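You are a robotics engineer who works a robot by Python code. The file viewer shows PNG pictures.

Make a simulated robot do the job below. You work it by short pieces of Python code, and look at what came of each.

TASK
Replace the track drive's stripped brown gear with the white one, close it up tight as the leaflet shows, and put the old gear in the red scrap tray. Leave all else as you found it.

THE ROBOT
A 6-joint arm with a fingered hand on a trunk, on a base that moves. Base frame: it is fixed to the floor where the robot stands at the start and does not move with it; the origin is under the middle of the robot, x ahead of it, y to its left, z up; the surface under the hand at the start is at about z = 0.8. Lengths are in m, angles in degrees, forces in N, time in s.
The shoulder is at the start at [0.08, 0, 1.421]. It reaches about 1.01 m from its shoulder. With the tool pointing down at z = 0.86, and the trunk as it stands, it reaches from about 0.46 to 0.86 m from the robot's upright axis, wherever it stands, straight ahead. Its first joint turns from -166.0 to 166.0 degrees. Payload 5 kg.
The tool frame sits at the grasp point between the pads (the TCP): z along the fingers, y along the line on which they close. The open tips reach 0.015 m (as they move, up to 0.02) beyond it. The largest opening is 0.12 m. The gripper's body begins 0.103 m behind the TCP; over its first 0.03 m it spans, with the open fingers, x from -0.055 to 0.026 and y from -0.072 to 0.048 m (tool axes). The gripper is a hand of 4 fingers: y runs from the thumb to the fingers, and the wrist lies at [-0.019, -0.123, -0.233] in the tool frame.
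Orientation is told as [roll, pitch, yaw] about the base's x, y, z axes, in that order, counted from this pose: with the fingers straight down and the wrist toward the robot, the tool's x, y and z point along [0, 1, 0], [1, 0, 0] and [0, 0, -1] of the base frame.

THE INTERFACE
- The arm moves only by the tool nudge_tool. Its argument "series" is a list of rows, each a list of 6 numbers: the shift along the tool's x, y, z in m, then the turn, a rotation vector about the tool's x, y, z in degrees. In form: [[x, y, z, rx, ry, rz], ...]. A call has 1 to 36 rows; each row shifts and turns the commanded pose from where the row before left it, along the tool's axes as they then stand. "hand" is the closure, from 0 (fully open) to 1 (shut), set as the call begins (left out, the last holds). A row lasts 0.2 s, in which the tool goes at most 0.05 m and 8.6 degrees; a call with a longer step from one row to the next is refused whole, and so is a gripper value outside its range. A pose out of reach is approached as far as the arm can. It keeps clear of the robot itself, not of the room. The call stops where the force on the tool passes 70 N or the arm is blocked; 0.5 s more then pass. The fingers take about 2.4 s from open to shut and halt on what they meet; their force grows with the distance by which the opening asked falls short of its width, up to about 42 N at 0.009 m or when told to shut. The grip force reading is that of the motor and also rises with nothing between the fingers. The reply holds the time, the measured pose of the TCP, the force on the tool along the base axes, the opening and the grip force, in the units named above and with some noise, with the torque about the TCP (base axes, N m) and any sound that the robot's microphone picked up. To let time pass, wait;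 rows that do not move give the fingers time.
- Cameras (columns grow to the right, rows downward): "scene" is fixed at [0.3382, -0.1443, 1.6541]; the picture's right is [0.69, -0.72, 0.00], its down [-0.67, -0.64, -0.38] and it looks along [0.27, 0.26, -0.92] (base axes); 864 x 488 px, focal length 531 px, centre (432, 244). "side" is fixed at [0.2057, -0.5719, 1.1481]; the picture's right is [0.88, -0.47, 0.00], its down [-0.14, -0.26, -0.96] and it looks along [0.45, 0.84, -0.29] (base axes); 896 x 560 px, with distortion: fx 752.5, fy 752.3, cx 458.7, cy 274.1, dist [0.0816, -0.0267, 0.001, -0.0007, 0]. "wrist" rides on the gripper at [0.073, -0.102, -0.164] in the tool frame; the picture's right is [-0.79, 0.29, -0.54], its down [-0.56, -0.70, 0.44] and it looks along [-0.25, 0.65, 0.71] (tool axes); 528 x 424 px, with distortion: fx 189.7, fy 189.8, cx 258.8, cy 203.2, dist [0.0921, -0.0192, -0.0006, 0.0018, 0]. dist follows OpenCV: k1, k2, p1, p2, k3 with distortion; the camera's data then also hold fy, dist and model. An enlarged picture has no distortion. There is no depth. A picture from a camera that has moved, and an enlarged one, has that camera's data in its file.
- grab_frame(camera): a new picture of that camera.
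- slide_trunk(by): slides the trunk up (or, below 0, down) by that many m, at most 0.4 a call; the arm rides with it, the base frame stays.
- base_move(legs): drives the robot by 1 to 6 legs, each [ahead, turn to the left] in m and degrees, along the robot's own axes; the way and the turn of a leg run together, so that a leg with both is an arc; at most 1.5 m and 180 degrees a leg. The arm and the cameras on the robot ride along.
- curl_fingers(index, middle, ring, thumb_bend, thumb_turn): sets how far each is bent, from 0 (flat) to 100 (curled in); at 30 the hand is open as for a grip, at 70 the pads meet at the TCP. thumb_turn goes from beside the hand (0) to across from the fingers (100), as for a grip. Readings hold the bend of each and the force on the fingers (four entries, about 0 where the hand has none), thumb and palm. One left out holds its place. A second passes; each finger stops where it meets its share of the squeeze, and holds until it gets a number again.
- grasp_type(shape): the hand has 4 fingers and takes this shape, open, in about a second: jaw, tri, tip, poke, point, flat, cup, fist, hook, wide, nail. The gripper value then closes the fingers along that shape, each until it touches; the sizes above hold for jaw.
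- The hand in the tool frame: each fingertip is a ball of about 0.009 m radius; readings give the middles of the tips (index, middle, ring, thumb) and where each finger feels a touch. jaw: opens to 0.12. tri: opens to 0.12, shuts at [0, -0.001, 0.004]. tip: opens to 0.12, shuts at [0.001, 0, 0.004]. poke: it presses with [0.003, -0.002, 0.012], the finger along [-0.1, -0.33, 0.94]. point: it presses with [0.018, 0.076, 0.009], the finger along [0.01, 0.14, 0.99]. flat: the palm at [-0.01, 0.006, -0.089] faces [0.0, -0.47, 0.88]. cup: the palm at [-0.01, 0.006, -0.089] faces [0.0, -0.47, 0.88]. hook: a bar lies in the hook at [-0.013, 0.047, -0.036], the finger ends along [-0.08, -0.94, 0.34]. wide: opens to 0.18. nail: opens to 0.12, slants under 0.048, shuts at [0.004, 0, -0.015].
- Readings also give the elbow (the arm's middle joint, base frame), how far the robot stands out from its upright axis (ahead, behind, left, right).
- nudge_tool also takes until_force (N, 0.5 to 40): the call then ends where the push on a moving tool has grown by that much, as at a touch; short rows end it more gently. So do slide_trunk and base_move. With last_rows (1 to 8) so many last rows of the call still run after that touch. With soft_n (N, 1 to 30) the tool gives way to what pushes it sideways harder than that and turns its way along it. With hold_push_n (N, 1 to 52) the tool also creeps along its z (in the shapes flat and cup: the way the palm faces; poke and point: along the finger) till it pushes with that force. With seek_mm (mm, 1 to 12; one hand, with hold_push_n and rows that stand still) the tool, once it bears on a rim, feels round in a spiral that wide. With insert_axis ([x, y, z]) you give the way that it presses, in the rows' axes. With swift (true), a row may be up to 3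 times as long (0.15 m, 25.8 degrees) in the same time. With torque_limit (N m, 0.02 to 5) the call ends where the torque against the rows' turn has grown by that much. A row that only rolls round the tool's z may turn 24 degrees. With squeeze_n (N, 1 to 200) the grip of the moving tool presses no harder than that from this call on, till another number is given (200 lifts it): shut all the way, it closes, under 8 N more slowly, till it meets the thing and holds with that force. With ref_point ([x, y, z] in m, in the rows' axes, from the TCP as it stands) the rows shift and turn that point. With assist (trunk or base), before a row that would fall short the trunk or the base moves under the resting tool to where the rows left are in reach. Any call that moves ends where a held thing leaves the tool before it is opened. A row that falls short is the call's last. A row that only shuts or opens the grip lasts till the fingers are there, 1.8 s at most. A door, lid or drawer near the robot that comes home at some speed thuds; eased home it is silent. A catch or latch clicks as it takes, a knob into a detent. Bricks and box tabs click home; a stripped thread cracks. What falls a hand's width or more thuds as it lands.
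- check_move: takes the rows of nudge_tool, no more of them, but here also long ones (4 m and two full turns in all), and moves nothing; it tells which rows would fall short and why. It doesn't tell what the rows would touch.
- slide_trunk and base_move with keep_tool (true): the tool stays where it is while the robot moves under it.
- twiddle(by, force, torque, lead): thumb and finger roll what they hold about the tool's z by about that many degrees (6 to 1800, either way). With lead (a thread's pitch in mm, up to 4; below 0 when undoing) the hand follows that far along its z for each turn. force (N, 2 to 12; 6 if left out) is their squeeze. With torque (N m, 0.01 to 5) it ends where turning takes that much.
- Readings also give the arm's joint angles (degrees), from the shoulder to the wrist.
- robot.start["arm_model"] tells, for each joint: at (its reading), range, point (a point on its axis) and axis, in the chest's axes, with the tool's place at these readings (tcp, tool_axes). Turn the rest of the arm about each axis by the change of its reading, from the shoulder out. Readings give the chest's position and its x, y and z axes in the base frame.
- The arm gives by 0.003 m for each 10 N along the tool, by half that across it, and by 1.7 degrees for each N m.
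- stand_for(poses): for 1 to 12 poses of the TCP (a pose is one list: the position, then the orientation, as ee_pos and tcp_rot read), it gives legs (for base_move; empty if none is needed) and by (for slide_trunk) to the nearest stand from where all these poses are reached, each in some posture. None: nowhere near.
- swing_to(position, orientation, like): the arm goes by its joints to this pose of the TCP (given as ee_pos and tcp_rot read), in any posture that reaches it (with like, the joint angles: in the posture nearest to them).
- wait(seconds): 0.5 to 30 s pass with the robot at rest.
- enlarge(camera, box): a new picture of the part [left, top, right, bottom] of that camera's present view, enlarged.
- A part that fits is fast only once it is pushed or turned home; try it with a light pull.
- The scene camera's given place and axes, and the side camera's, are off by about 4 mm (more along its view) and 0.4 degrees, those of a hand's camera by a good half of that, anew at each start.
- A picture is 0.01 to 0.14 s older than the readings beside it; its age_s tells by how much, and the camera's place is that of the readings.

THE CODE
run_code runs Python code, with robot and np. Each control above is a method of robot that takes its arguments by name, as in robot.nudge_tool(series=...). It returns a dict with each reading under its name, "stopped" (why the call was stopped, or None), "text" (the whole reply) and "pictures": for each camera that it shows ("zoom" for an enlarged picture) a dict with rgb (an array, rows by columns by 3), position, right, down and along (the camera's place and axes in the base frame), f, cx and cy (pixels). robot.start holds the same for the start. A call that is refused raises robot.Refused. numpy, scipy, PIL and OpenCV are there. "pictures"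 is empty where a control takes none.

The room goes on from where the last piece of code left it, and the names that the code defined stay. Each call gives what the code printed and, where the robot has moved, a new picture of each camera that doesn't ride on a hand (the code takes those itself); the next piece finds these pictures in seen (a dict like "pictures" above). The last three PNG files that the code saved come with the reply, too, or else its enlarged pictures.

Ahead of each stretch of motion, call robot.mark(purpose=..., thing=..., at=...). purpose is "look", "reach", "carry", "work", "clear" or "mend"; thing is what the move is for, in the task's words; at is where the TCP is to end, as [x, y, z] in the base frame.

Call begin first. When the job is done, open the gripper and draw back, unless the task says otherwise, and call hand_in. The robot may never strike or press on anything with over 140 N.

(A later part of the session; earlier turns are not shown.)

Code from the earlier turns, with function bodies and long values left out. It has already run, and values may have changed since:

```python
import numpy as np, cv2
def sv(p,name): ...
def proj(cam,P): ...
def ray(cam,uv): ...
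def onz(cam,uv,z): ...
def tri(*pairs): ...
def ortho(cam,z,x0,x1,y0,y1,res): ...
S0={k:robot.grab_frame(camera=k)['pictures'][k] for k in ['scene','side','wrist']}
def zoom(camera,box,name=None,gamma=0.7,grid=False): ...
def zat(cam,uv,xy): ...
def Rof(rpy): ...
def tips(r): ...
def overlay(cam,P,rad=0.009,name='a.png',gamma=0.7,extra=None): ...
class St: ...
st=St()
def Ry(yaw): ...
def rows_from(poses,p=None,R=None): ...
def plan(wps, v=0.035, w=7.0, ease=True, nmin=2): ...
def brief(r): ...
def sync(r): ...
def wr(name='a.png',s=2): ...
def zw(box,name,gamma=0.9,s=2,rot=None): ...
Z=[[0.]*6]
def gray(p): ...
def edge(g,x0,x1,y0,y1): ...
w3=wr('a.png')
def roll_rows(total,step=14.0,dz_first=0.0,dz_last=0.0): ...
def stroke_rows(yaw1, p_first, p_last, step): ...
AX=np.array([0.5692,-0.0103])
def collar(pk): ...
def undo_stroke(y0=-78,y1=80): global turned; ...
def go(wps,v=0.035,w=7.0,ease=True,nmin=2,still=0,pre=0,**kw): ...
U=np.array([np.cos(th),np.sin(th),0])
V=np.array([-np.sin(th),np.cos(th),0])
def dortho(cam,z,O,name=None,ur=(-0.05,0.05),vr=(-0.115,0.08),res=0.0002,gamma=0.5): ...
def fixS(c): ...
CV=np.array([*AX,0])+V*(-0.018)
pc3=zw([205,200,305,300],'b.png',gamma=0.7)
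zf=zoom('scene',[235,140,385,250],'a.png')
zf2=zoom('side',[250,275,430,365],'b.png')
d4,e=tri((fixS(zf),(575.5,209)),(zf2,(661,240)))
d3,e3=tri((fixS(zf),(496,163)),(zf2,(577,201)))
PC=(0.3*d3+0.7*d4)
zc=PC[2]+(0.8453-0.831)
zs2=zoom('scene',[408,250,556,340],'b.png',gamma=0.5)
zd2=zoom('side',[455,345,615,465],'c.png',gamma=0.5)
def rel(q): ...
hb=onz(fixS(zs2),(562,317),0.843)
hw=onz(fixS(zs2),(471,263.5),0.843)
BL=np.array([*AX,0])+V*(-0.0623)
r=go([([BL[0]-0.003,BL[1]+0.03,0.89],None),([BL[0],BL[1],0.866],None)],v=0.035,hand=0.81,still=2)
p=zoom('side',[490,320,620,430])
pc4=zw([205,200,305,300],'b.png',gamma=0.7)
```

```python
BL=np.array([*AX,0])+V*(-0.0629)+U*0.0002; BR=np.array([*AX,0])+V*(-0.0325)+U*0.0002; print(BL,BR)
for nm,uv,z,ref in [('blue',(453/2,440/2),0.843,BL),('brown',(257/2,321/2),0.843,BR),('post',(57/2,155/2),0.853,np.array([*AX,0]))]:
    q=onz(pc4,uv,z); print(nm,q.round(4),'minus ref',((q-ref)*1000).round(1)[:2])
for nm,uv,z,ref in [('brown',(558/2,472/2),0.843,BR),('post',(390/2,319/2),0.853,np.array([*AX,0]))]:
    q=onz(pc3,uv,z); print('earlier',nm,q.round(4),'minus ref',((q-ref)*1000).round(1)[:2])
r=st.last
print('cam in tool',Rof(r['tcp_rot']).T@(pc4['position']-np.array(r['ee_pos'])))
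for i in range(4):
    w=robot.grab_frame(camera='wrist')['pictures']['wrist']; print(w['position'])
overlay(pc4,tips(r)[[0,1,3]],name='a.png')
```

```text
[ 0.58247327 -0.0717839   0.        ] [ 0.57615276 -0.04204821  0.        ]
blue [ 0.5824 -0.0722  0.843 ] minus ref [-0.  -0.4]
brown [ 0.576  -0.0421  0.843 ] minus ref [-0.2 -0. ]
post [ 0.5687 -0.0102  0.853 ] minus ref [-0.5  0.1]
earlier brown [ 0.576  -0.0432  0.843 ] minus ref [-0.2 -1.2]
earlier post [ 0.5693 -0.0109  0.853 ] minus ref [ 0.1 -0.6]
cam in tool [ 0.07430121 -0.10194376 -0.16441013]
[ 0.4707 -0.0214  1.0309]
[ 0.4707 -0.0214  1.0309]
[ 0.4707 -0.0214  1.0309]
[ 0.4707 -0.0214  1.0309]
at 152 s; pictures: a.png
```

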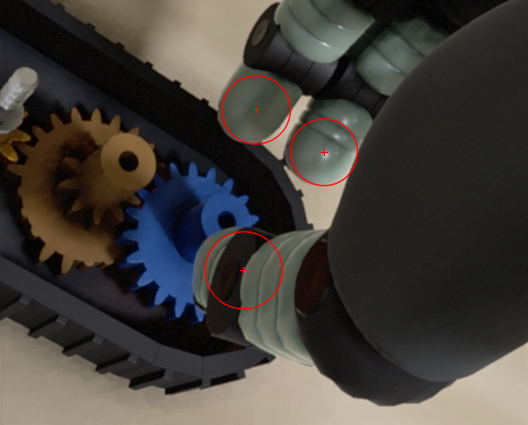

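```python
r=go([([BL[0],BL[1],0.853],None),([BL[0],BL[1],0.8432],None)],v=0.004,ease=False,until_force=3,still=2)
print(r['fingertips'])
p=zoom('side',[500,340,620,440]); overlay(p,tips(r)[[0,1,3]],name='a.png',gamma=0.55)
```

```text
t 154.0 pos [0.5821, -0.0721, 0.8438] rot [0.1, 0.2, 12.0] F [-0.2, -0.1, 1.5] T [0.0, -0.08, 0.01] w 0.0239 gf 0.0 ff [0.0, 1.7, 0.0, 0.0, 0.1, 0.1] stopped None
    mean force: [-0.16, -0.08, 1.38] | touch: [-, [-0.0157, 0.0264, 0.0108], -, -] | joints allow a turn about the tool's z of: [120.0, -100.0]
    cmd [ 0.5825 -0.0718  0.8432] err mm [-0.4 -0.3  0.6]
[[0.0111, 0.0201, 0.005], [-0.0111, 0.02, 0.0039], [-0.0331, -0.0072, -0.0653], [0.0, -0.0212, 0.0032]]
at 154 s; pictures: scene, side, a.png
```

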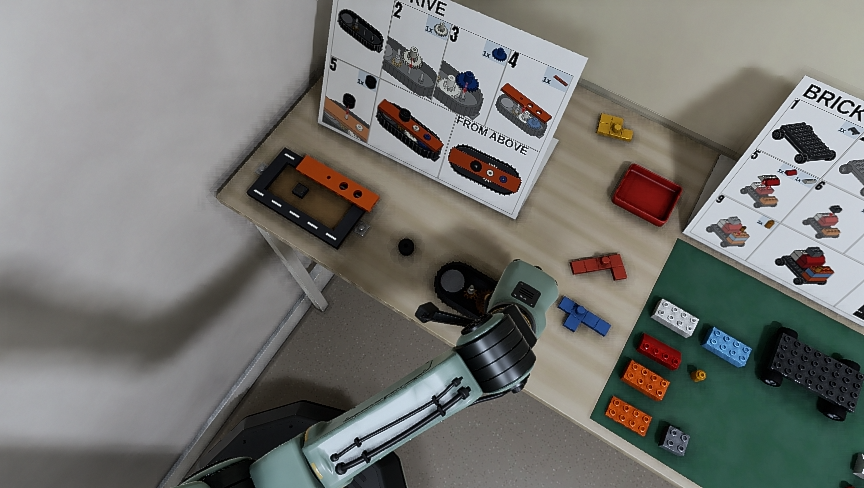

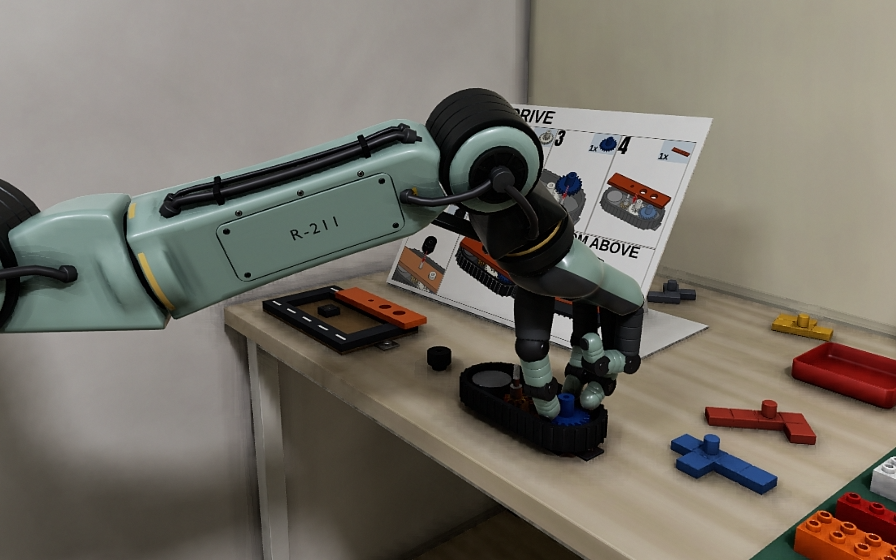

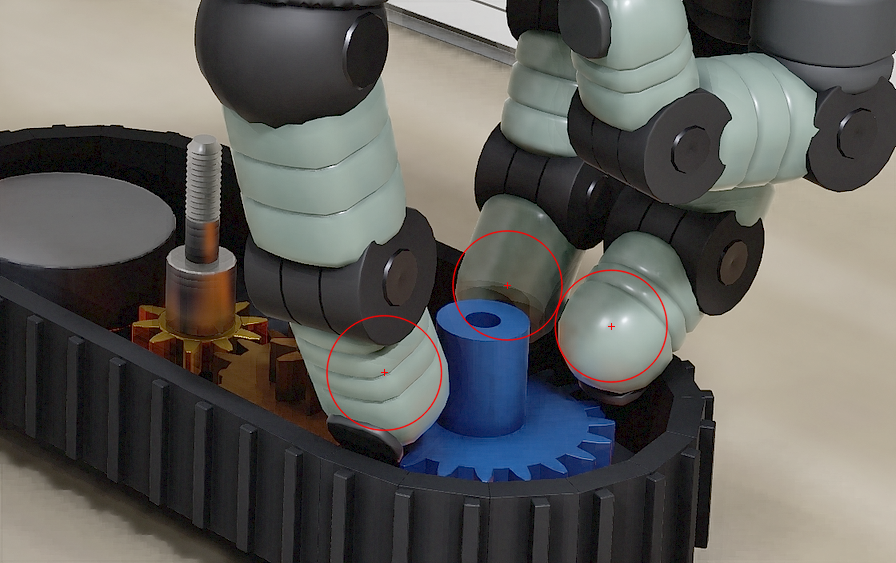

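```python
robot.mark(purpose='work',thing='blue gear: lift it off its pin',at=[BL[0],BL[1],0.872])
r=robot.nudge_tool(series=Z*3,hand=1.0,squeeze_n=7); brief(r); print(r['fingertips'])
pg0=zoom('side',[500,340,620,440],'a.png',gamma=0.55)
r=go([([BL[0],BL[1],0.850],None)],v=0.003,ease=False,until_force=4)
print(r['fingertips'])
pg1=zoom('side',[500,340,620,440],'b.png',gamma=0.55)
```

```text
t 155.7 pos [0.5813, -0.0724, 0.843] rot [0.2, 0.3, 12.0] F [0.6, -0.3, 1.0] T [0.01, 0.0, 0.02] w 0.0077 gf 4.7 ff [1.1, 3.4, 0.0, 0.0, 4.2, 0.0] stopped None
    mean force: [-0.14, 0.18, 0.22] | touch: [[0.005, 0.0046, 0.0032], [-0.0058, 0.0049, 0.0056], -, [0.0003, -0.0073, 0.0035]] | joints allow a turn about the tool's z of: [120.0, -100.0]
[[0.0117, 0.0087, 0.0035], [-0.0114, 0.0102, 0.0046], [-0.0323, -0.0083, -0.0713], [0.0014, -0.0147, 0.0027]]
t 156.8 pos [0.583, -0.0716, 0.8483] rot [0.2, 0.3, 12.0] F [-0.3, -1.2, 0.5] T [0.01, 0.05, -0.04] w 0.0065 gf 5.2 ff [1.4, 3.5, 0.0, 0.1, 3.8, 0.1] stopped None
    touch: [[0.005, 0.0051, 0.0047], [-0.0069, 0.0057, 0.0051], -, [0.0005, -0.0082, 0.0029]] | joints allow a turn about the tool's z of: [120.0, -90.0]
    cmd [ 0.5825 -0.0718  0.85  ] err mm [ 0.5  0.2 -1.7]
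[[0.0115, 0.0092, 0.005], [-0.0114, 0.0102, 0.0046], [-0.0333, -0.0047, -0.0756], [0.0014, -0.0147, 0.0027]]
at 157 s; pictures: scene, side, a.png, b.png
```

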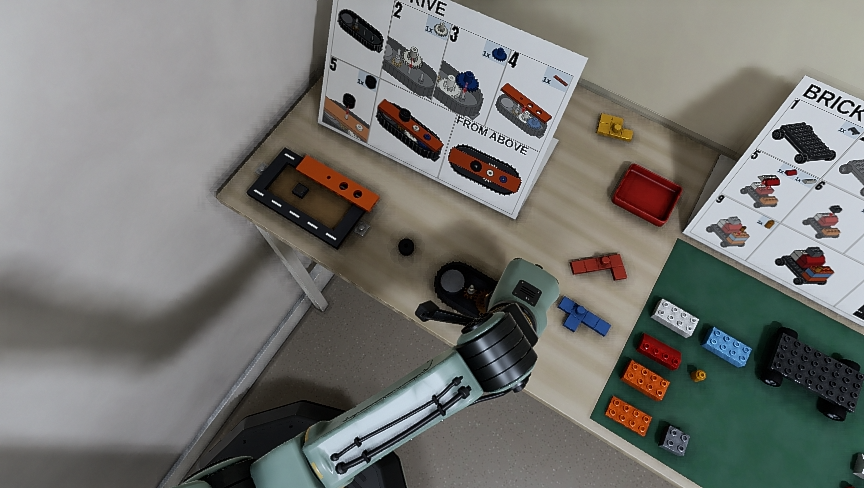

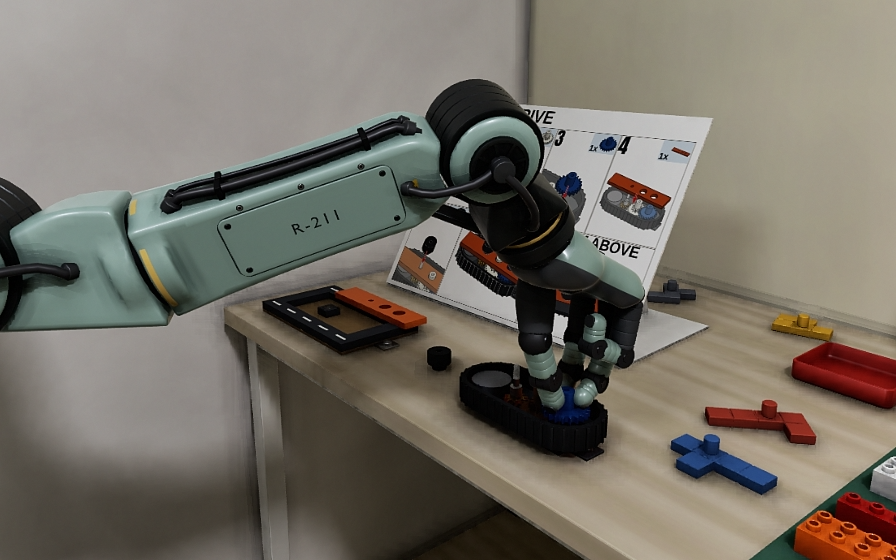

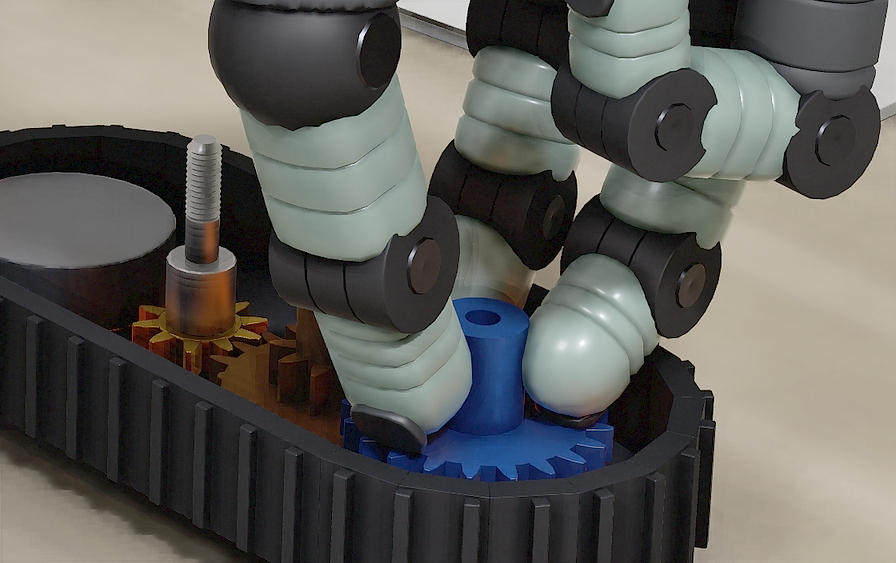

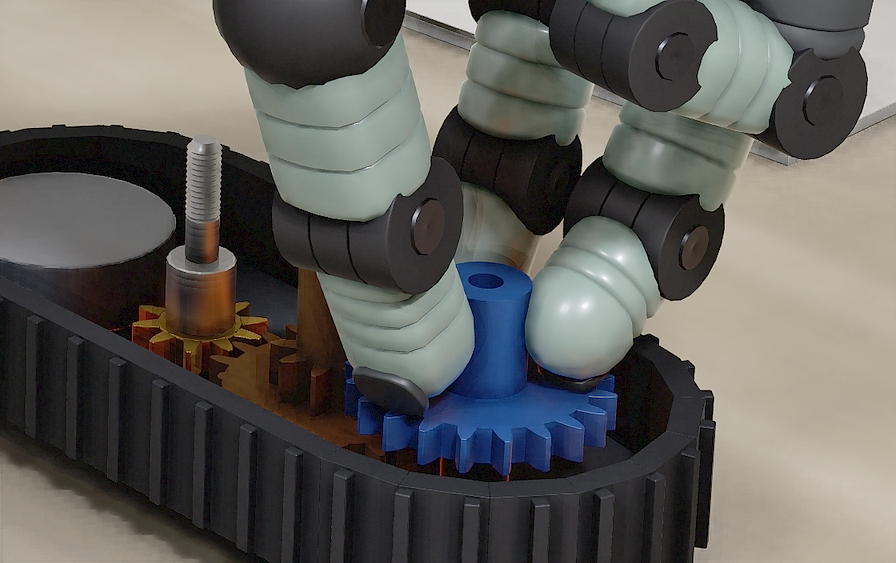

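```python
PB=BL+U*0.098+V*0.0; print(PB)
robot.mark(purpose='carry',thing='blue gear: set it aside on the table',at=[PB[0],PB[1],0.824])
r=go([([BL[0],BL[1],0.874],None)],v=0.005,ease=False,until_force=4)
if not r['stopped']:
    pg2=zoom('side',[500,330,620,440],'a.png',gamma=0.55)
    m=BL+U*0.03; m2=PB-U*0.015
    r=go([([m[0],m[1],0.882],None),([m2[0],m2[1],0.868],None),([PB[0],PB[1],0.834],None)],v=0.025)
    r=go([([PB[0],PB[1],0.818],None)],v=0.002,ease=False,until_force=1.8)
    print(r['fingertips'])
    p=zoom('side',[560,320,700,440],'b.png',gamma=0.55)
```

```text
[ 0.67833174 -0.05140856  0.        ]
t 158.2 pos [0.5811, -0.0714, 0.8734] rot [0.2, 0.2, 12.0] F [0.0, 0.7, 0.2] T [0.02, -0.05, 0.02] w 0.0065 gf 4.8 ff [1.5, 3.5, 0.1, 0.1, 3.8, 0.0] stopped None
    touch: [[0.0054, 0.0049, 0.0046], [-0.0071, 0.0057, 0.0056], -, [0.0008, -0.0075, 0.003]] | joints allow a turn about the tool's z of: [110.0, -80.0]
    cmd [ 0.5825 -0.0718  0.874 ] err mm [-1.4  0.4 -0.6]
t 160.1 pos [0.6774, -0.0517, 0.8333] rot [0.2, 0.3, 12.0] F [0.4, 0.0, 0.0] T [0.01, 0.0, 0.04] w 0.0042 gf 6.7 ff [2.3, 5.5, 0.0, 0.1, 6.2, 0.0] stopped None
    touch: [[0.0055, 0.0038, 0.0052], [-0.0071, 0.005, 0.0043], -, [0.0014, -0.0063, 0.0048]] | joints allow a turn about the tool's z of: [140.0, -80.0]
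    cmd [ 0.6783 -0.0514  0.834 ] err mm [-0.9 -0.3 -0.7]
t 162.3 pos [0.6787, -0.053, 0.8216] rot [0.2, 0.3, 12.0] F [-0.1, -0.7, 1.0] T [-0.02, 0.0, -0.02] w 0.0041 gf 6.7 ff [2.3, 5.8, 0.1, 0.0, 6.1, 0.0] stopped stopped in row 9: the force on the tool changed by as much as was asked; the commanded pose now lies on the row's line, as far along as the tool got
    touch: [[0.0049, 0.0042, 0.0036], [-0.007, 0.0044, 0.0048], -, [0.0006, -0.0071, 0.003]] | joints allow a turn about the tool's z of: [130.0, -80.0] | stopped in row 9: the force on the tool changed by as much as was asked; the commanded pose now lies on the row's line, as far along as the tool got
    cmd [ 0.6783 -0.0514  0.8216] err mm [ 0.4 -1.6  0. ]
[[0.011, 0.009, 0.0036], [-0.0102, 0.0083, 0.0053], [-0.0325, -0.0053, -0.0783], [0.0007, -0.0157, 0.0031]]
at 162 s; pictures: scene, side, a.png, b.png
```

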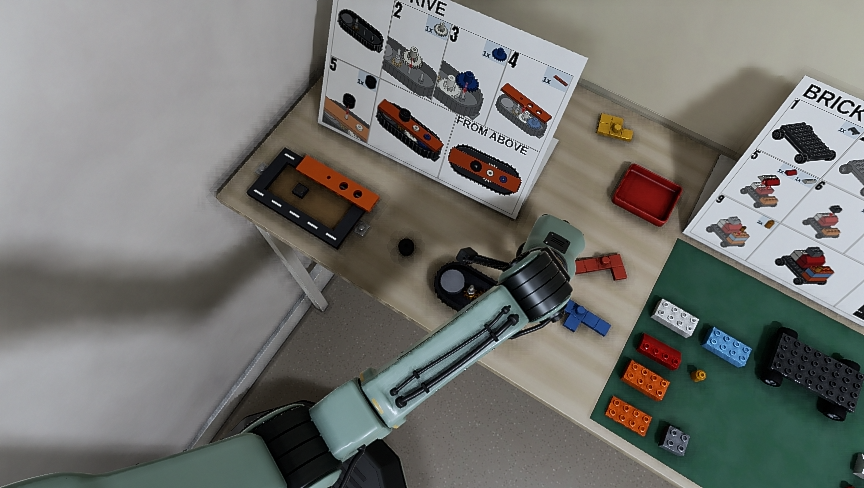

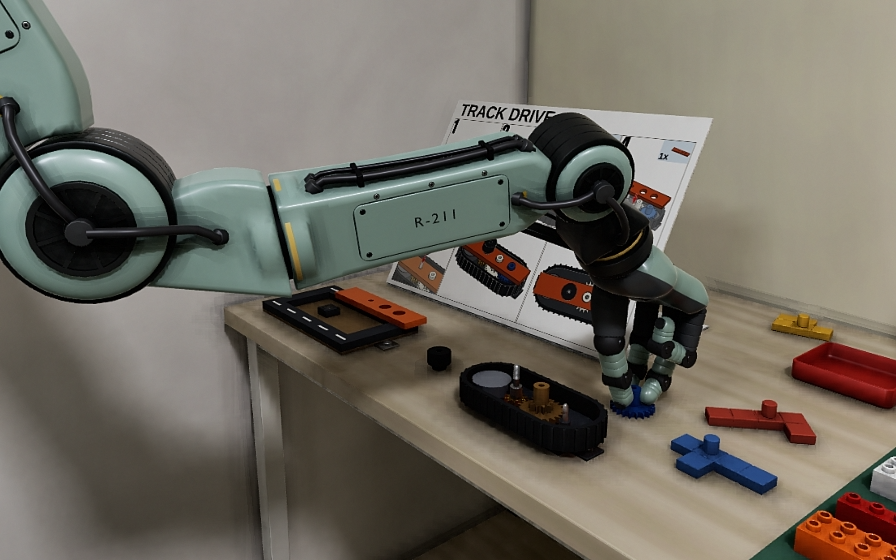

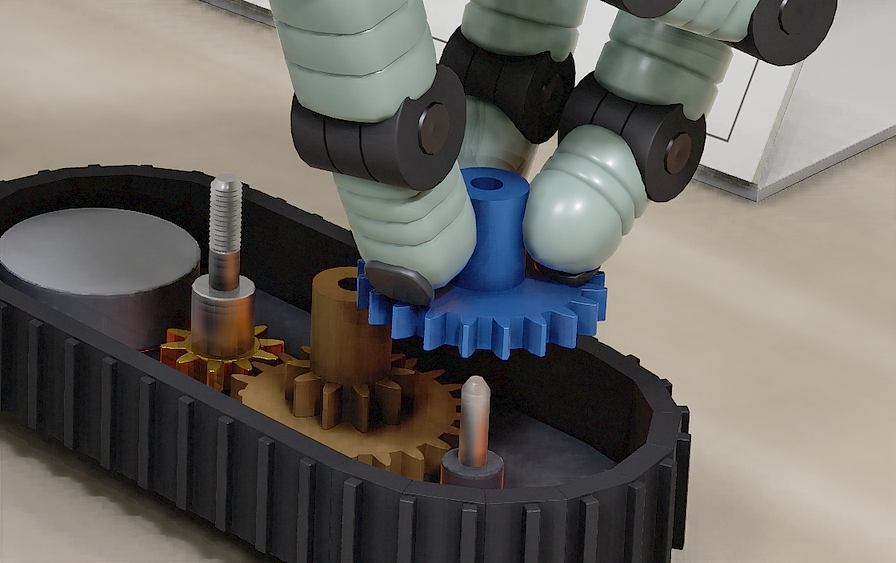

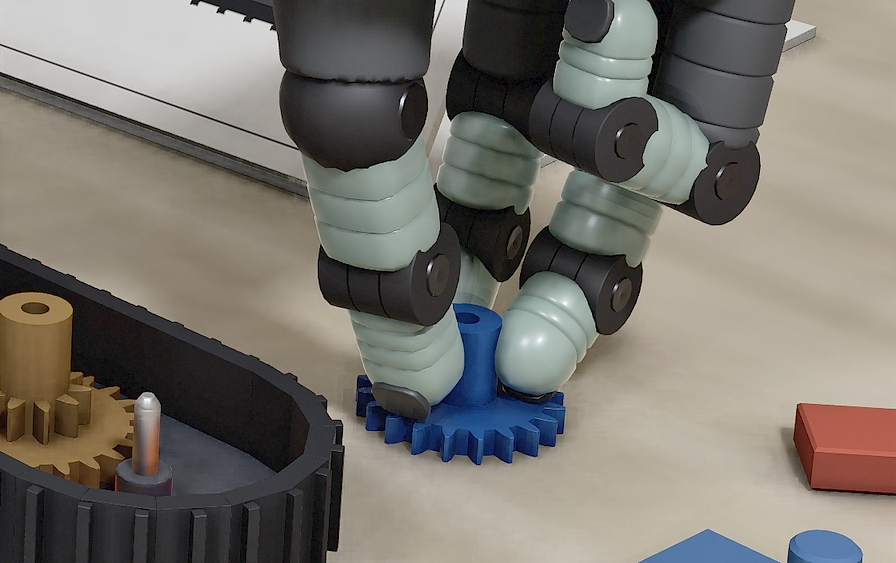

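```python
robot.mark(purpose='clear',thing='blue gear',at=[PB[0],PB[1],0.86])
r=robot.nudge_tool(series=Z*2,hand=0.82); brief(r)
r=go([([PB[0],PB[1],0.848],None),([PB[0]-0.018,PB[1]+0.001,0.872],None)],v=0.02)
robot.mark(purpose='reach',thing='stripped brown gear',at=[BR[0],BR[1],0.8436])
r=go([([BR[0]+0.03,BR[1]-0.003,0.878],None),([BR[0],BR[1],0.864],None)],v=0.025)
r=go([([BR[0],BR[1],0.8436],None)],v=0.004,ease=False,until_force=3,still=1)
print(r['fingertips'])
p=zoom('side',[480,330,620,440]); overlay(p,tips(r)[[0,1,3]],name='a.png',gamma=0.55)
```

```text
t 164.1 pos [0.6789, -0.053, 0.8214] rot [0.2, 0.3, 12.0] F [0.1, 0.3, -0.1] T [0.01, -0.01, 0.02] w 0.0217 gf 0.1 ff [0.0, 0.1, 0.0, 0.1, 0.1, 0.0] stopped None
    mean force: [-0.1, 0.17, 0.21] | joints allow a turn about the tool's z of: [130.0, -80.0]
t 165.2 pos [0.6587, -0.0513, 0.8734] rot [0.0, -0.1, 11.8] F [0.0, -0.2, 0.3] T [0.0, 0.01, 0.02] w 0.0217 gf 0.1 ff [0.0, 0.0, 0.0, 0.0, 0.1, 0.0] stopped None
    joints allow a turn about the tool's z of: [160.0, -110.0]
    cmd [ 0.6603 -0.0504  0.872 ] err mm [-1.6 -0.9  1.4]
t 166.6 pos [0.577, -0.0415, 0.862] rot [0.1, 0.0, 11.8] F [0.6, 0.4, -0.3] T [0.0, 0.01, 0.01] w 0.0217 gf 0.0 ff [0.1, 0.0, 0.0, 0.1, 0.0, 0.0] stopped None
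    joints allow a turn about the tool's z of: [110.0, -90.0]
    cmd [ 0.5762 -0.042   0.864 ] err mm [ 0.8  0.5 -2. ]
t 168.1 pos [0.5765, -0.0414, 0.844] rot [0.2, 0.2, 11.9] F [0.2, 0.1, 1.1] T [-0.02, 0.0, -0.01] w 0.0217 gf 0.0 ff [0.0, 0.0, 0.1, 0.1, 0.0, 0.0] stopped None
    joints allow a turn about the tool's z of: [120.0, -100.0]
    cmd [ 0.5762 -0.042   0.8436] err mm [0.3 0.6 0.4]
[[0.0113, 0.0203, 0.0053], [-0.0114, 0.02, 0.0051], [-0.0335, -0.0092, -0.0652], [0.001, -0.0212, 0.0039]]
at 168 s; pictures: scene, side, a.png
```

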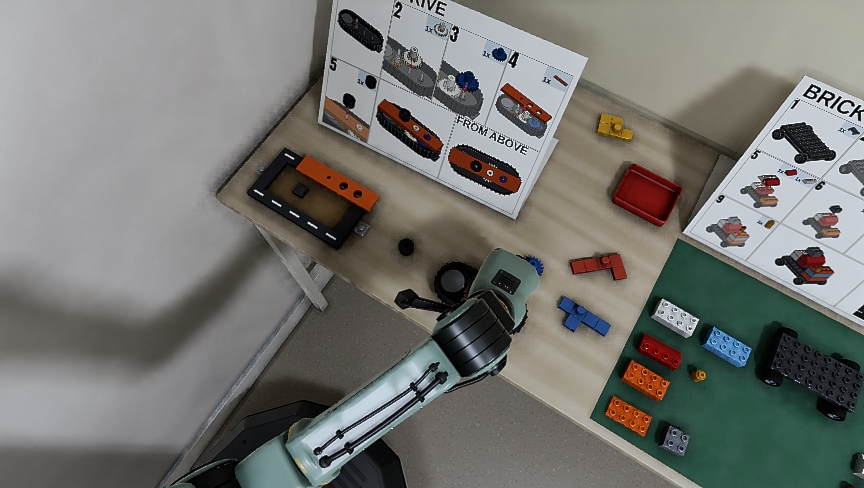

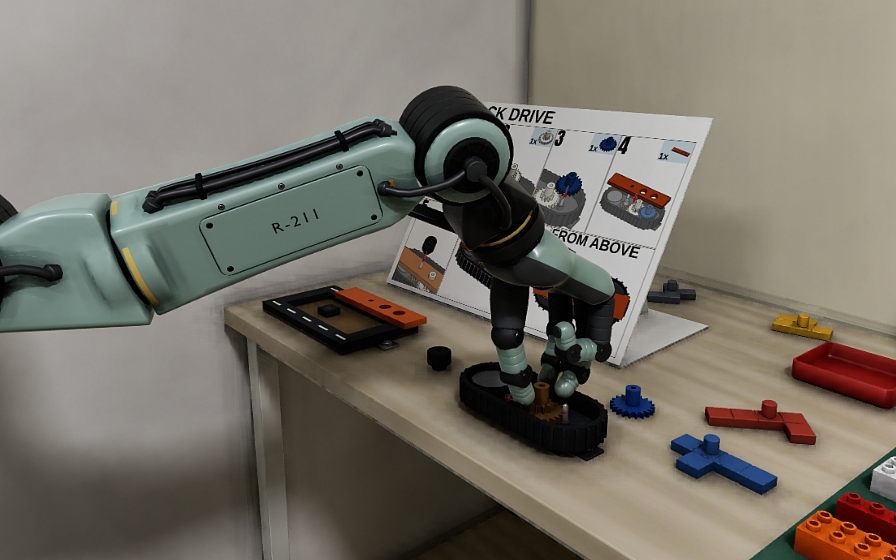

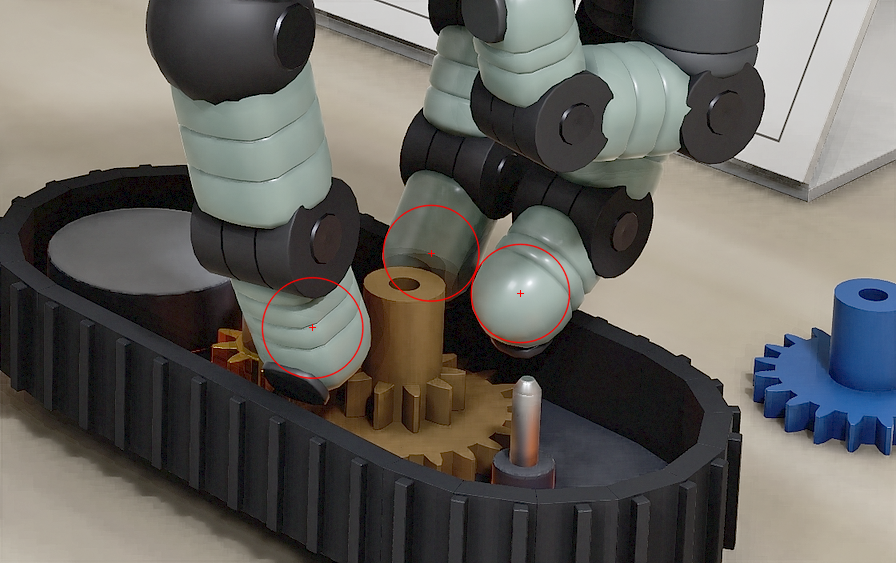

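```python
robot.mark(purpose='work',thing='stripped brown gear: lift it off its pin',at=[BR[0],BR[1],0.882])
r=robot.nudge_tool(series=Z*3,hand=1.0,squeeze_n=7); brief(r); print(r['fingertips'])
r=go([([BR[0],BR[1],0.882],None)],v=0.005,ease=False,until_force=4)
print(r['fingertips'])
pg3=zoom('side',[480,320,620,440],'a.png',gamma=0.55)
zt=zoom('scene',[590,150,710,240],'b.png'); zt2=zoom('side',[776,325,896,420],'c.png')
```

```text
t 169.8 pos [0.5764, -0.0413, 0.8444] rot [0.2, 0.2, 11.9] F [-0.7, 0.6, -0.2] T [-0.01, 0.01, -0.01] w 0.0051 gf 4.9 ff [1.2, 3.4, 0.1, 0.1, 3.6, 0.0] stopped None
    mean force: [0.03, -0.05, 0.26] | touch: [[0.004, 0.0058, 0.0055], [-0.0068, 0.004, 0.0049], -, [-0.0009, -0.0085, 0.0031]] | joints allow a turn about the tool's z of: [120.0, -100.0]
[[0.0107, 0.0078, 0.005], [-0.011, 0.0106, 0.0055], [-0.0333, -0.0093, -0.0714], [0.001, -0.0165, 0.0031]]
t 171.9 pos [0.5755, -0.0433, 0.8825] rot [0.2, 0.2, 11.9] F [0.3, -1.7, -0.4] T [0.03, -0.02, -0.02] w 0.0056 gf 4.7 ff [0.7, 3.5, 0.1, 0.0, 3.8, 0.0] stopped None
    touch: [[0.0033, 0.0036, 0.0044], [-0.0072, 0.0053, 0.0044], -, [-0.0016, -0.0075, 0.0036]] | joints allow a turn about the tool's z of: [110.0, -80.0]
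    cmd [ 0.5762 -0.042   0.882 ] err mm [-0.7 -1.3  0.5]
[[0.011, 0.008, 0.004], [-0.0117, 0.0099, 0.0049], [-0.033, -0.0058, -0.0749], [0.0006, -0.0162, 0.003]]
at 172 s; pictures: scene, side, a.png, b.png, c.png
```

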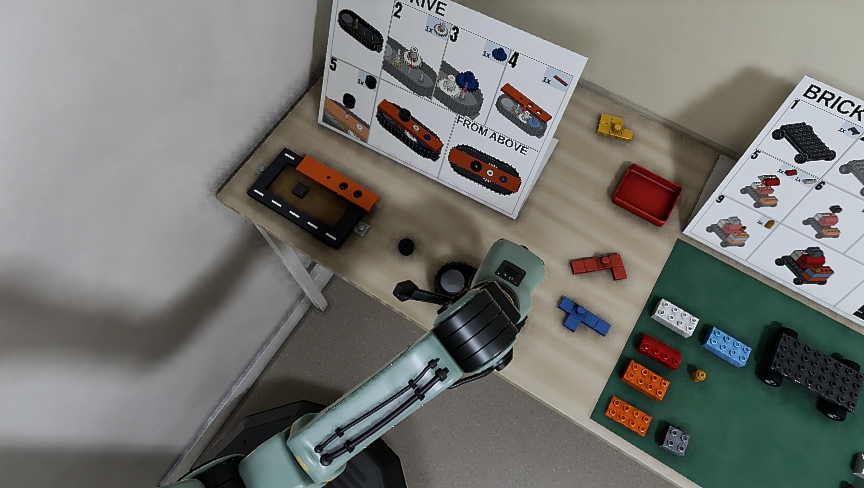

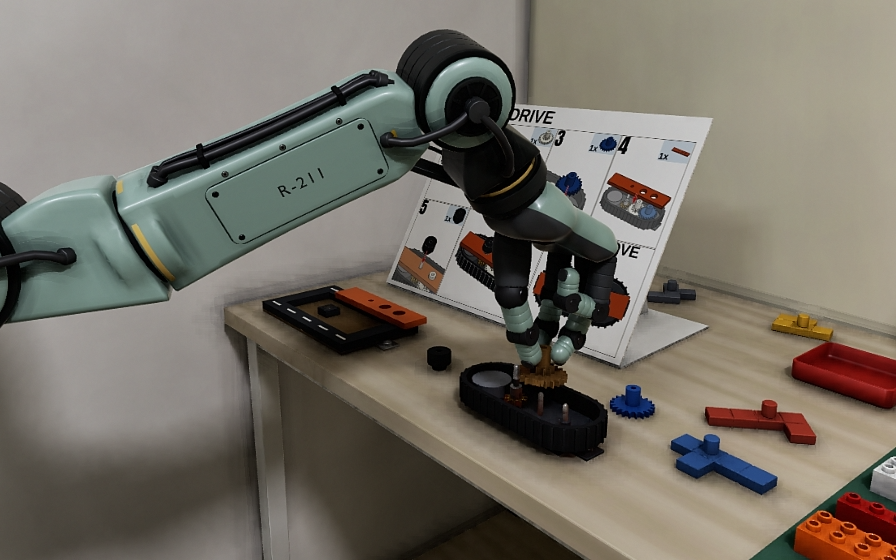

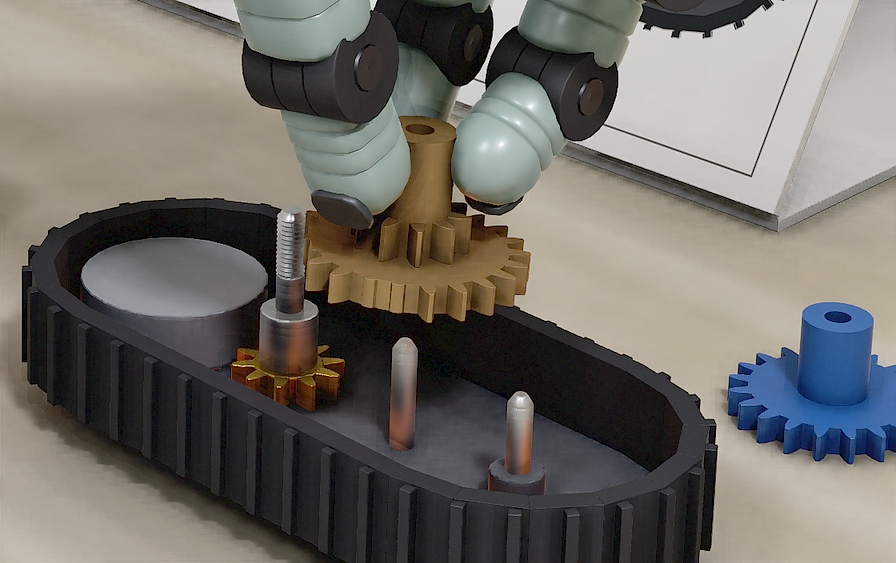

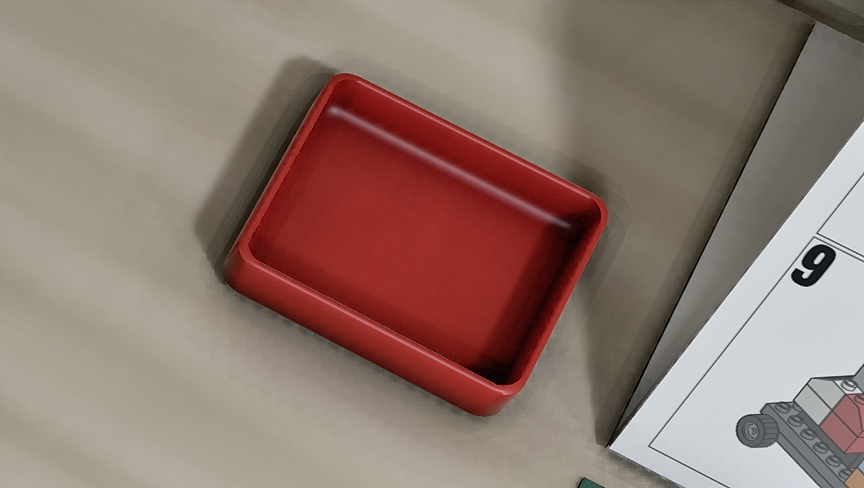

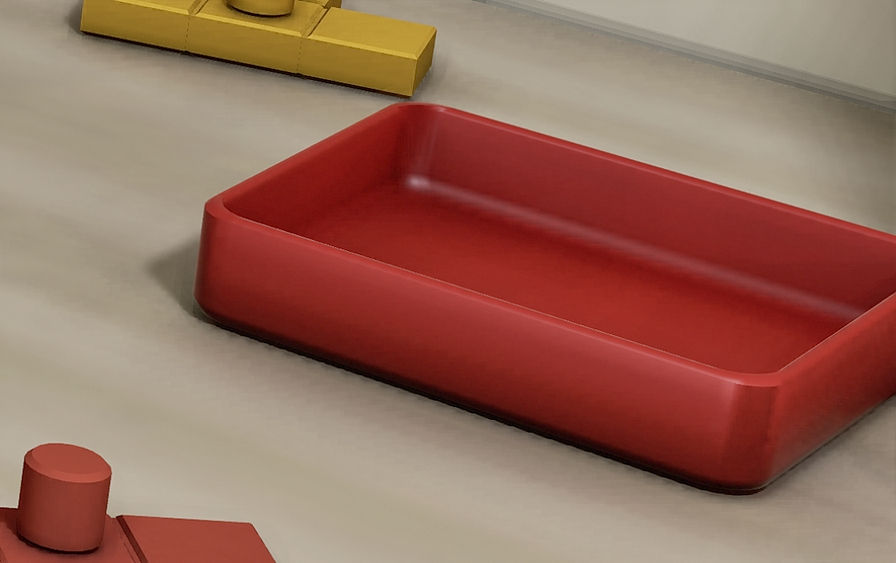

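```python
c1,e1=tri((fixS(zt),(241,246)),(zt2,(212,203))); c2,e2=tri((fixS(zt),(510,391)),(zt2,(758,380))); c3,e3=tri((fixS(zt),(343,76)),(zt2,(418,105)))
print(c1,e1,c2,e2,c3,e3); TR=(c2+c3)/2; print('tray',TR,np.linalg.norm(c2-c1),np.linalg.norm(c3-c1))
for yaw in (-8,0,12,20):
    print(yaw,robot.stand_for(poses=[[TR[0]-0.006,TR[1],0.835,0,0,yaw],[TR[0]-0.006,TR[1],0.88,0,0,yaw],[0.576,-0.042,0.843,0,0,12]])['text'])
for pit in (-10,-20):
    print(pit,robot.stand_for(poses=[[TR[0]-0.006,TR[1],0.84,0,pit,0]])['text'])
print(st.last['chest position'],st.last['elbow'],st.last['stands out'])
```

```text
[ 0.87932366 -0.07388937  0.82049736] [1.69, 1.69] [ 0.89703189 -0.16693561  0.82039825] [1.91, 1.91] [ 0.95471904 -0.05995771  0.8201953 ] [1.53, 1.53]
tray [ 0.92587546 -0.11344666  0.82029677] 0.09471638877875775 0.0766723287168518
-8 legs: [[0.0, 18.4], [0.2372, 0.0], [0.0, -18.4]]
by: -0.1
0 legs: [[0.0, 18.4], [0.2372, 0.0], [0.0, -18.4]]
by: -0.1
12 legs: [[0.0, 18.4], [0.2372, 0.0], [0.0, -18.4]]
by: -0.1
20 legs: [[0.0, 18.4], [0.2372, 0.0], [0.0, -18.4]]
by: -0.1
-10 legs: [[0.0, -26.6], [0.1677, 0.0], [0.0, 26.6]]
by: -0.1
-20 legs: [[0.15, 0.0]]
by: -0.1
[0.0009, -0.0009, 1.4214] [0.142, -0.0138, 1.0159] [0.638, 0.296, 0.338, 0.338]
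at 172 s; pictures: scene, side
```

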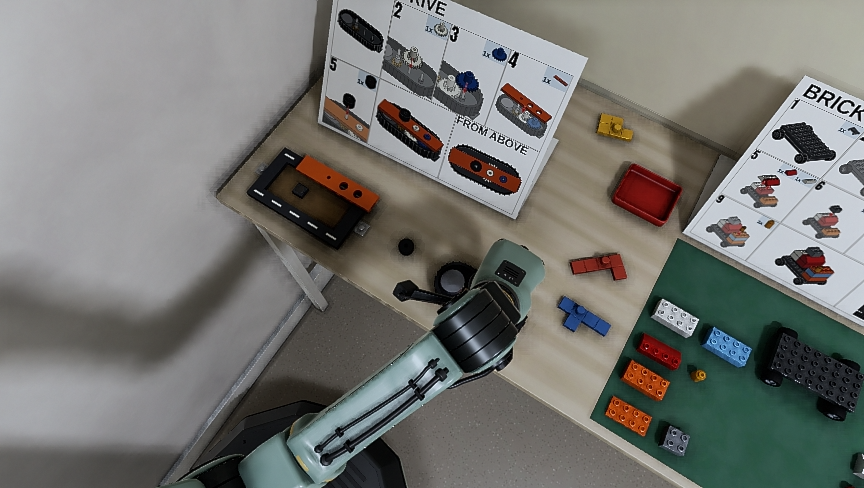

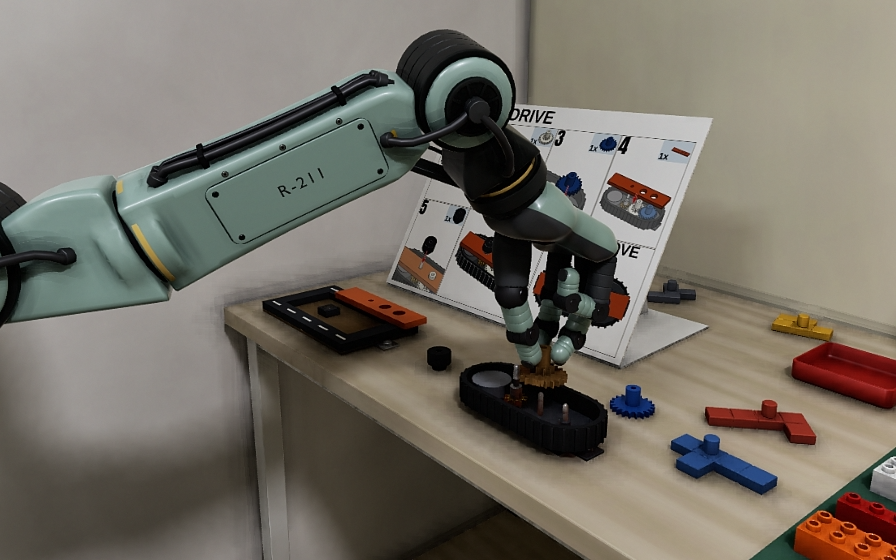

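```python
w0=S0['wrist']; Rs=Rof(robot.start['tcp_rot']); ps=np.array(robot.start['ee_pos'])
def wcam(p,R):
    c={k:v for k,v in w0.items() if k!='rgb'}
    c['position']=np.array(p)+R@np.array([0.073,-0.102,-0.164])
    for k in ('right','down','along'): c[k]=R@(Rs.T@w0[k])
    return c
G=np.array([[0.96,0.1,0.8],[0.96,0.2,0.8],[0.92,0.3,0.8],[0.98,0.3,0.8],[0.89,0.4,0.8],[0.95,0.42,0.8],[0.87,0.5,0.8],[0.94,0.52,0.8]])
TG=TR+V*0.010-U*0.004; print(TG)
for yaw,pit,z in [(5,-6,1.09),(12,-6,1.09),(12,-6,0.87),(25,-15,1.09)]:
    R=Rof([0,pit,yaw]); c=wcam([TG[0],TG[1],z],R); print(yaw,pit,z,c['position'].round(3),proj(c,G).round(0).tolist())
    rows,_=plan([([0.62,-0.06,0.92],None),([TG[0],TG[1],z],R)]); print(len(rows),robot.check_move(series=rows)['text'].split('\n')[0])
```

```text
[ 0.91988376 -0.10449683  0.82029677]
5 -6 1.09 [ 0.795 -0.042  1.242] [[95.0, 225.0], [39.0, 192.0], [-61.0, 164.0], [-9.0, 148.0], [189959.0, 130.0], [189959.0, 104.0], [189959.0, 136.0], [189959.0, 77.0]]
15 every row is in reach
12 -6 1.09 [ 0.789 -0.058  1.242] [[110.0, 218.0], [66.0, 183.0], [-15.0, 152.0], [32.0, 142.0], [-96.0, 112.0], [-51.0, 96.0], [189959.0, 78.0], [189959.0, 56.0]]
15 every row is in reach
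12 -6 0.87 [ 0.789 -0.058  1.022] [[125.0, 140.0], [55.0, 78.0], [189959.0, 7.0], [3.0, 13.0], [189959.0, 48.0], [189959.0, -40.0], [189959.0, 960.0], [189959.0, 101.0]]
14 would fall short: row 12, 13, 14 (row 12: the arm is stretched; short by 0.012 m and 0.0 degrees; the last pose is in reach with the trunk moved by -0.15 m; with assist the robot looks for a place from which the rows are in reach)
25 -15 1.09 [ 0.761 -0.098  1.222] [[119.0, 230.0], [90.0, 194.0], [33.0, 160.0], [74.0, 159.0], [-22.0, 122.0], [21.0, 118.0], [-67.0, 83.0], [-13.0, 83.0]]
15 every row is in reach
at 172 s; pictures: scene, side
```

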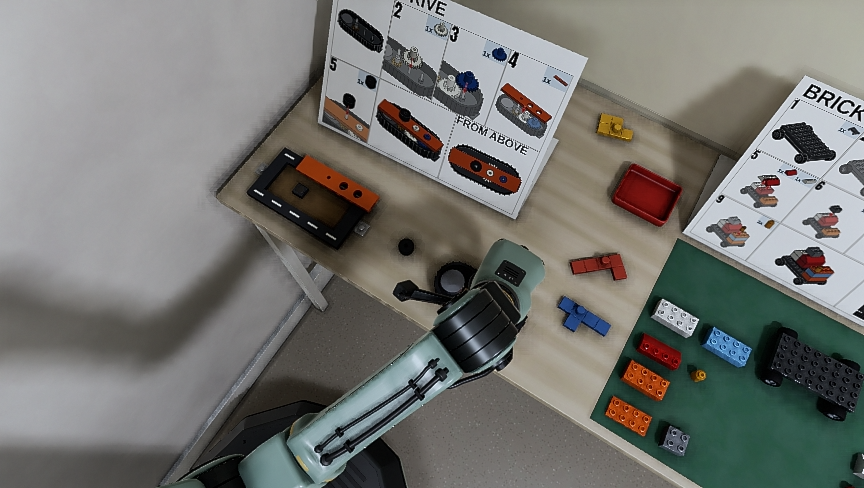

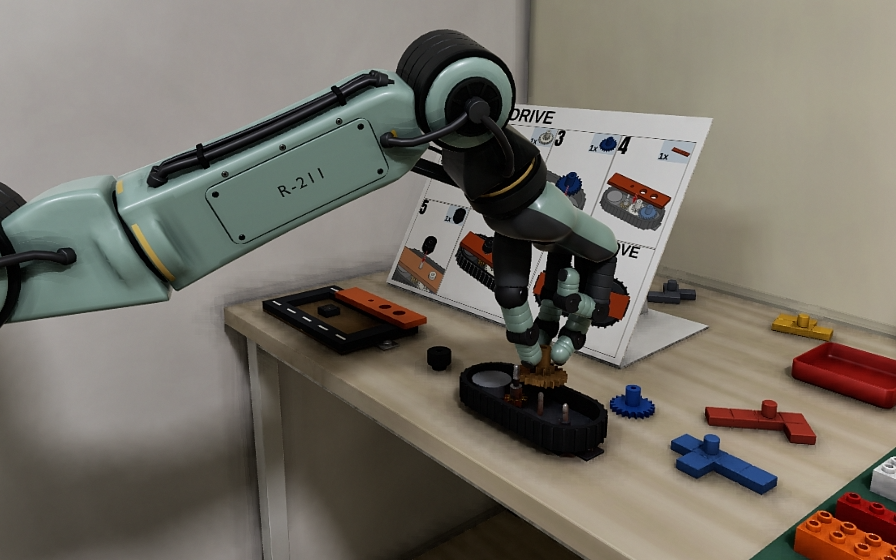

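```python
R=Rof([0,-10,47]); L=[0.87,-0.055,1.115]
c=wcam(L,R); print(c['position'].round(3),proj(c,G).round(0).tolist())
wps=[([0.61,-0.055,0.915],None),([0.76,-0.085,1.04],Rof([0,-6,30])),(L,R)]
rows,_=plan(wps); t=robot.check_move(series=rows)['text']; print(len(rows),t)
if t.startswith('every'):
    robot.mark(purpose='carry',thing='stripped brown gear to the red scrap tray (looking for the white gear on the way)',at=[TG[0],TG[1],0.836])
    r=go(wps,v=0.035); print(r['fingertips'])
    w4=wr('a.png')
```

```text
[ 0.729 -0.1    1.259] [[189.0, 237.0], [180.0, 205.0], [158.0, 177.0], [179.0, 179.0], [139.0, 149.0], [160.0, 149.0], [125.0, 123.0], [150.0, 126.0]]
14 every row is in reach
fingertips at the last pose, as now bent (base frame): [[0.868, -0.043, 1.112], [0.886, -0.057, 1.111], [0.881, -0.093, 1.187], [0.86, -0.067, 1.109]]
t 175.2 pos [0.871, -0.057, 1.1151] rot [0.4, -10.0, 46.6] F [-0.1, 0.3, 0.1] T [0.0, -0.02, 0.01] w 0.0063 gf 4.7 ff [1.3, 4.3, 0.1, 0.1, 4.4, 0.1] stopped None
    touch: [[0.0037, 0.0038, 0.0038], [-0.0063, 0.005, 0.005], -, [-0.0014, -0.0067, 0.003]] | joints allow a turn about the tool's z of: [130.0, -10.0]
    cmd [ 0.87  -0.055  1.115] err mm [ 1.  -2.   0.1]
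[[0.011, 0.008, 0.004], [-0.0117, 0.0099, 0.0049], [-0.0334, -0.0056, -0.0763], [0.0005, -0.0156, 0.003]]
at 175 s; pictures: scene, side, a.png
```

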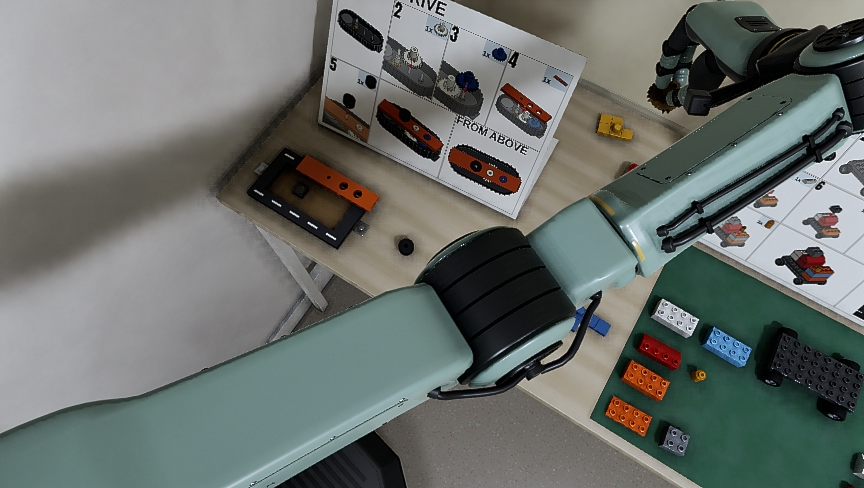

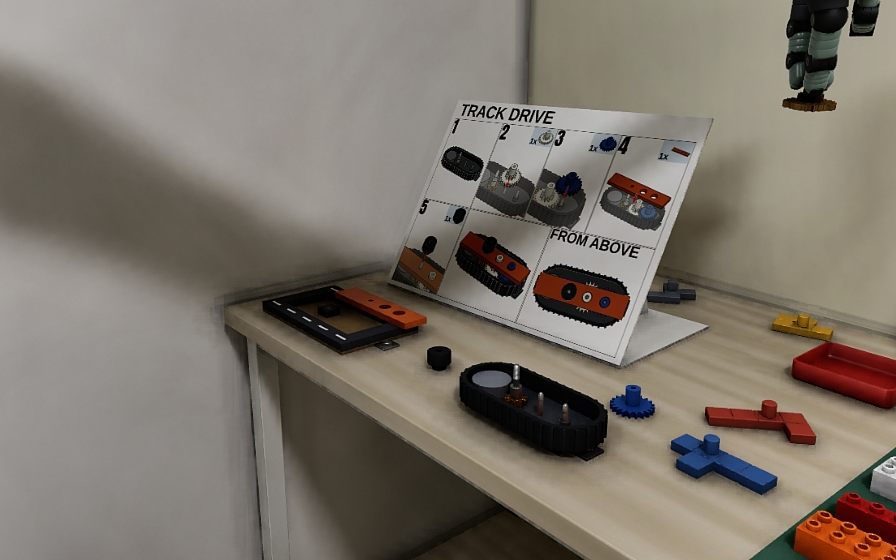

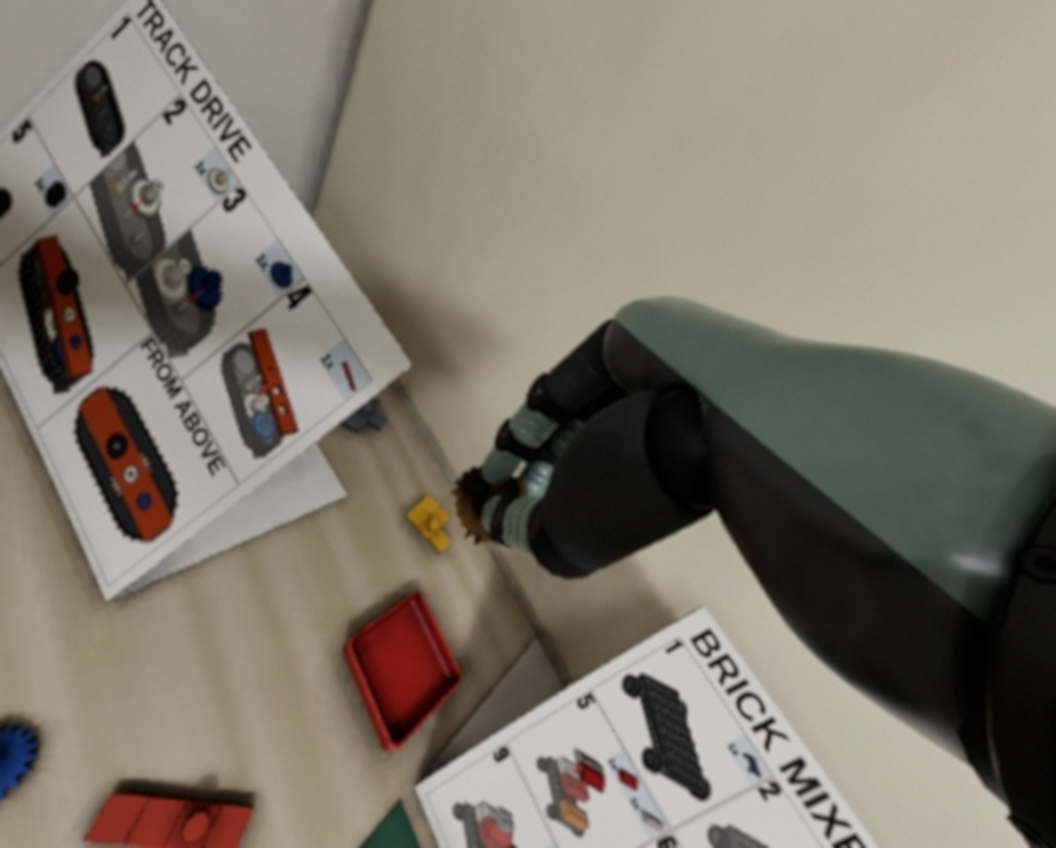

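```python
sc_,sd_=fixS(S0['scene']),S0['side']
LTR=tri((sc_,(588,58)),(sd_,(712,118)),(w4,(411/2,366/2))); print(LTR)
LBR=tri((sc_,(515,219)),(sd_,(621,367)),(w4,(108/2,600/2))); print(LBR)
LBL=tri((sc_,(318,123)),(sd_,(386,282))); print(LBL)
LP=tri((sc_,(557,139)),(sd_,(709,326)),(w4,(346/2,496/2))); print('plate',LP)
print('wall foot',onz(w4,(455/2,470/2),0.8),onz(w4,(400/2,385/2),0.8),onz(w4,(520/2,590/2),0.8))
print('gray',onz(w4,(365/2,415/2),0.81))
print('top left',tri((sd_,(459,100)),(w3,(812/2,20/2))))
pz=zw([150,160,250,260],'a.png',gamma=0.7)
```

```text
(array([0.87125209, 0.06323828, 1.06446454]), [1.14, 0.45, 1.11])
(array([0.72844934, 0.0258501 , 0.80333872]), [1.31, 2.09, 1.35])
(array([0.61905574, 0.42863672, 0.8055779 ]), [0.82, 0.82])
plate (array([0.91263252, 0.07621796, 0.80085852]), [3.3, 2.08, 2.13])
wall foot [1.07518987 0.08359011 0.8       ] [1.03420189 0.24445745 0.8       ] [ 1.10710532 -0.1061609   0.8       ]
gray [0.95857683 0.18285855 0.81      ]
top left (array([0.76448863, 0.46984612, 1.06423271]), [0.04, 0.04])
at 175 s; pictures: a.png
```

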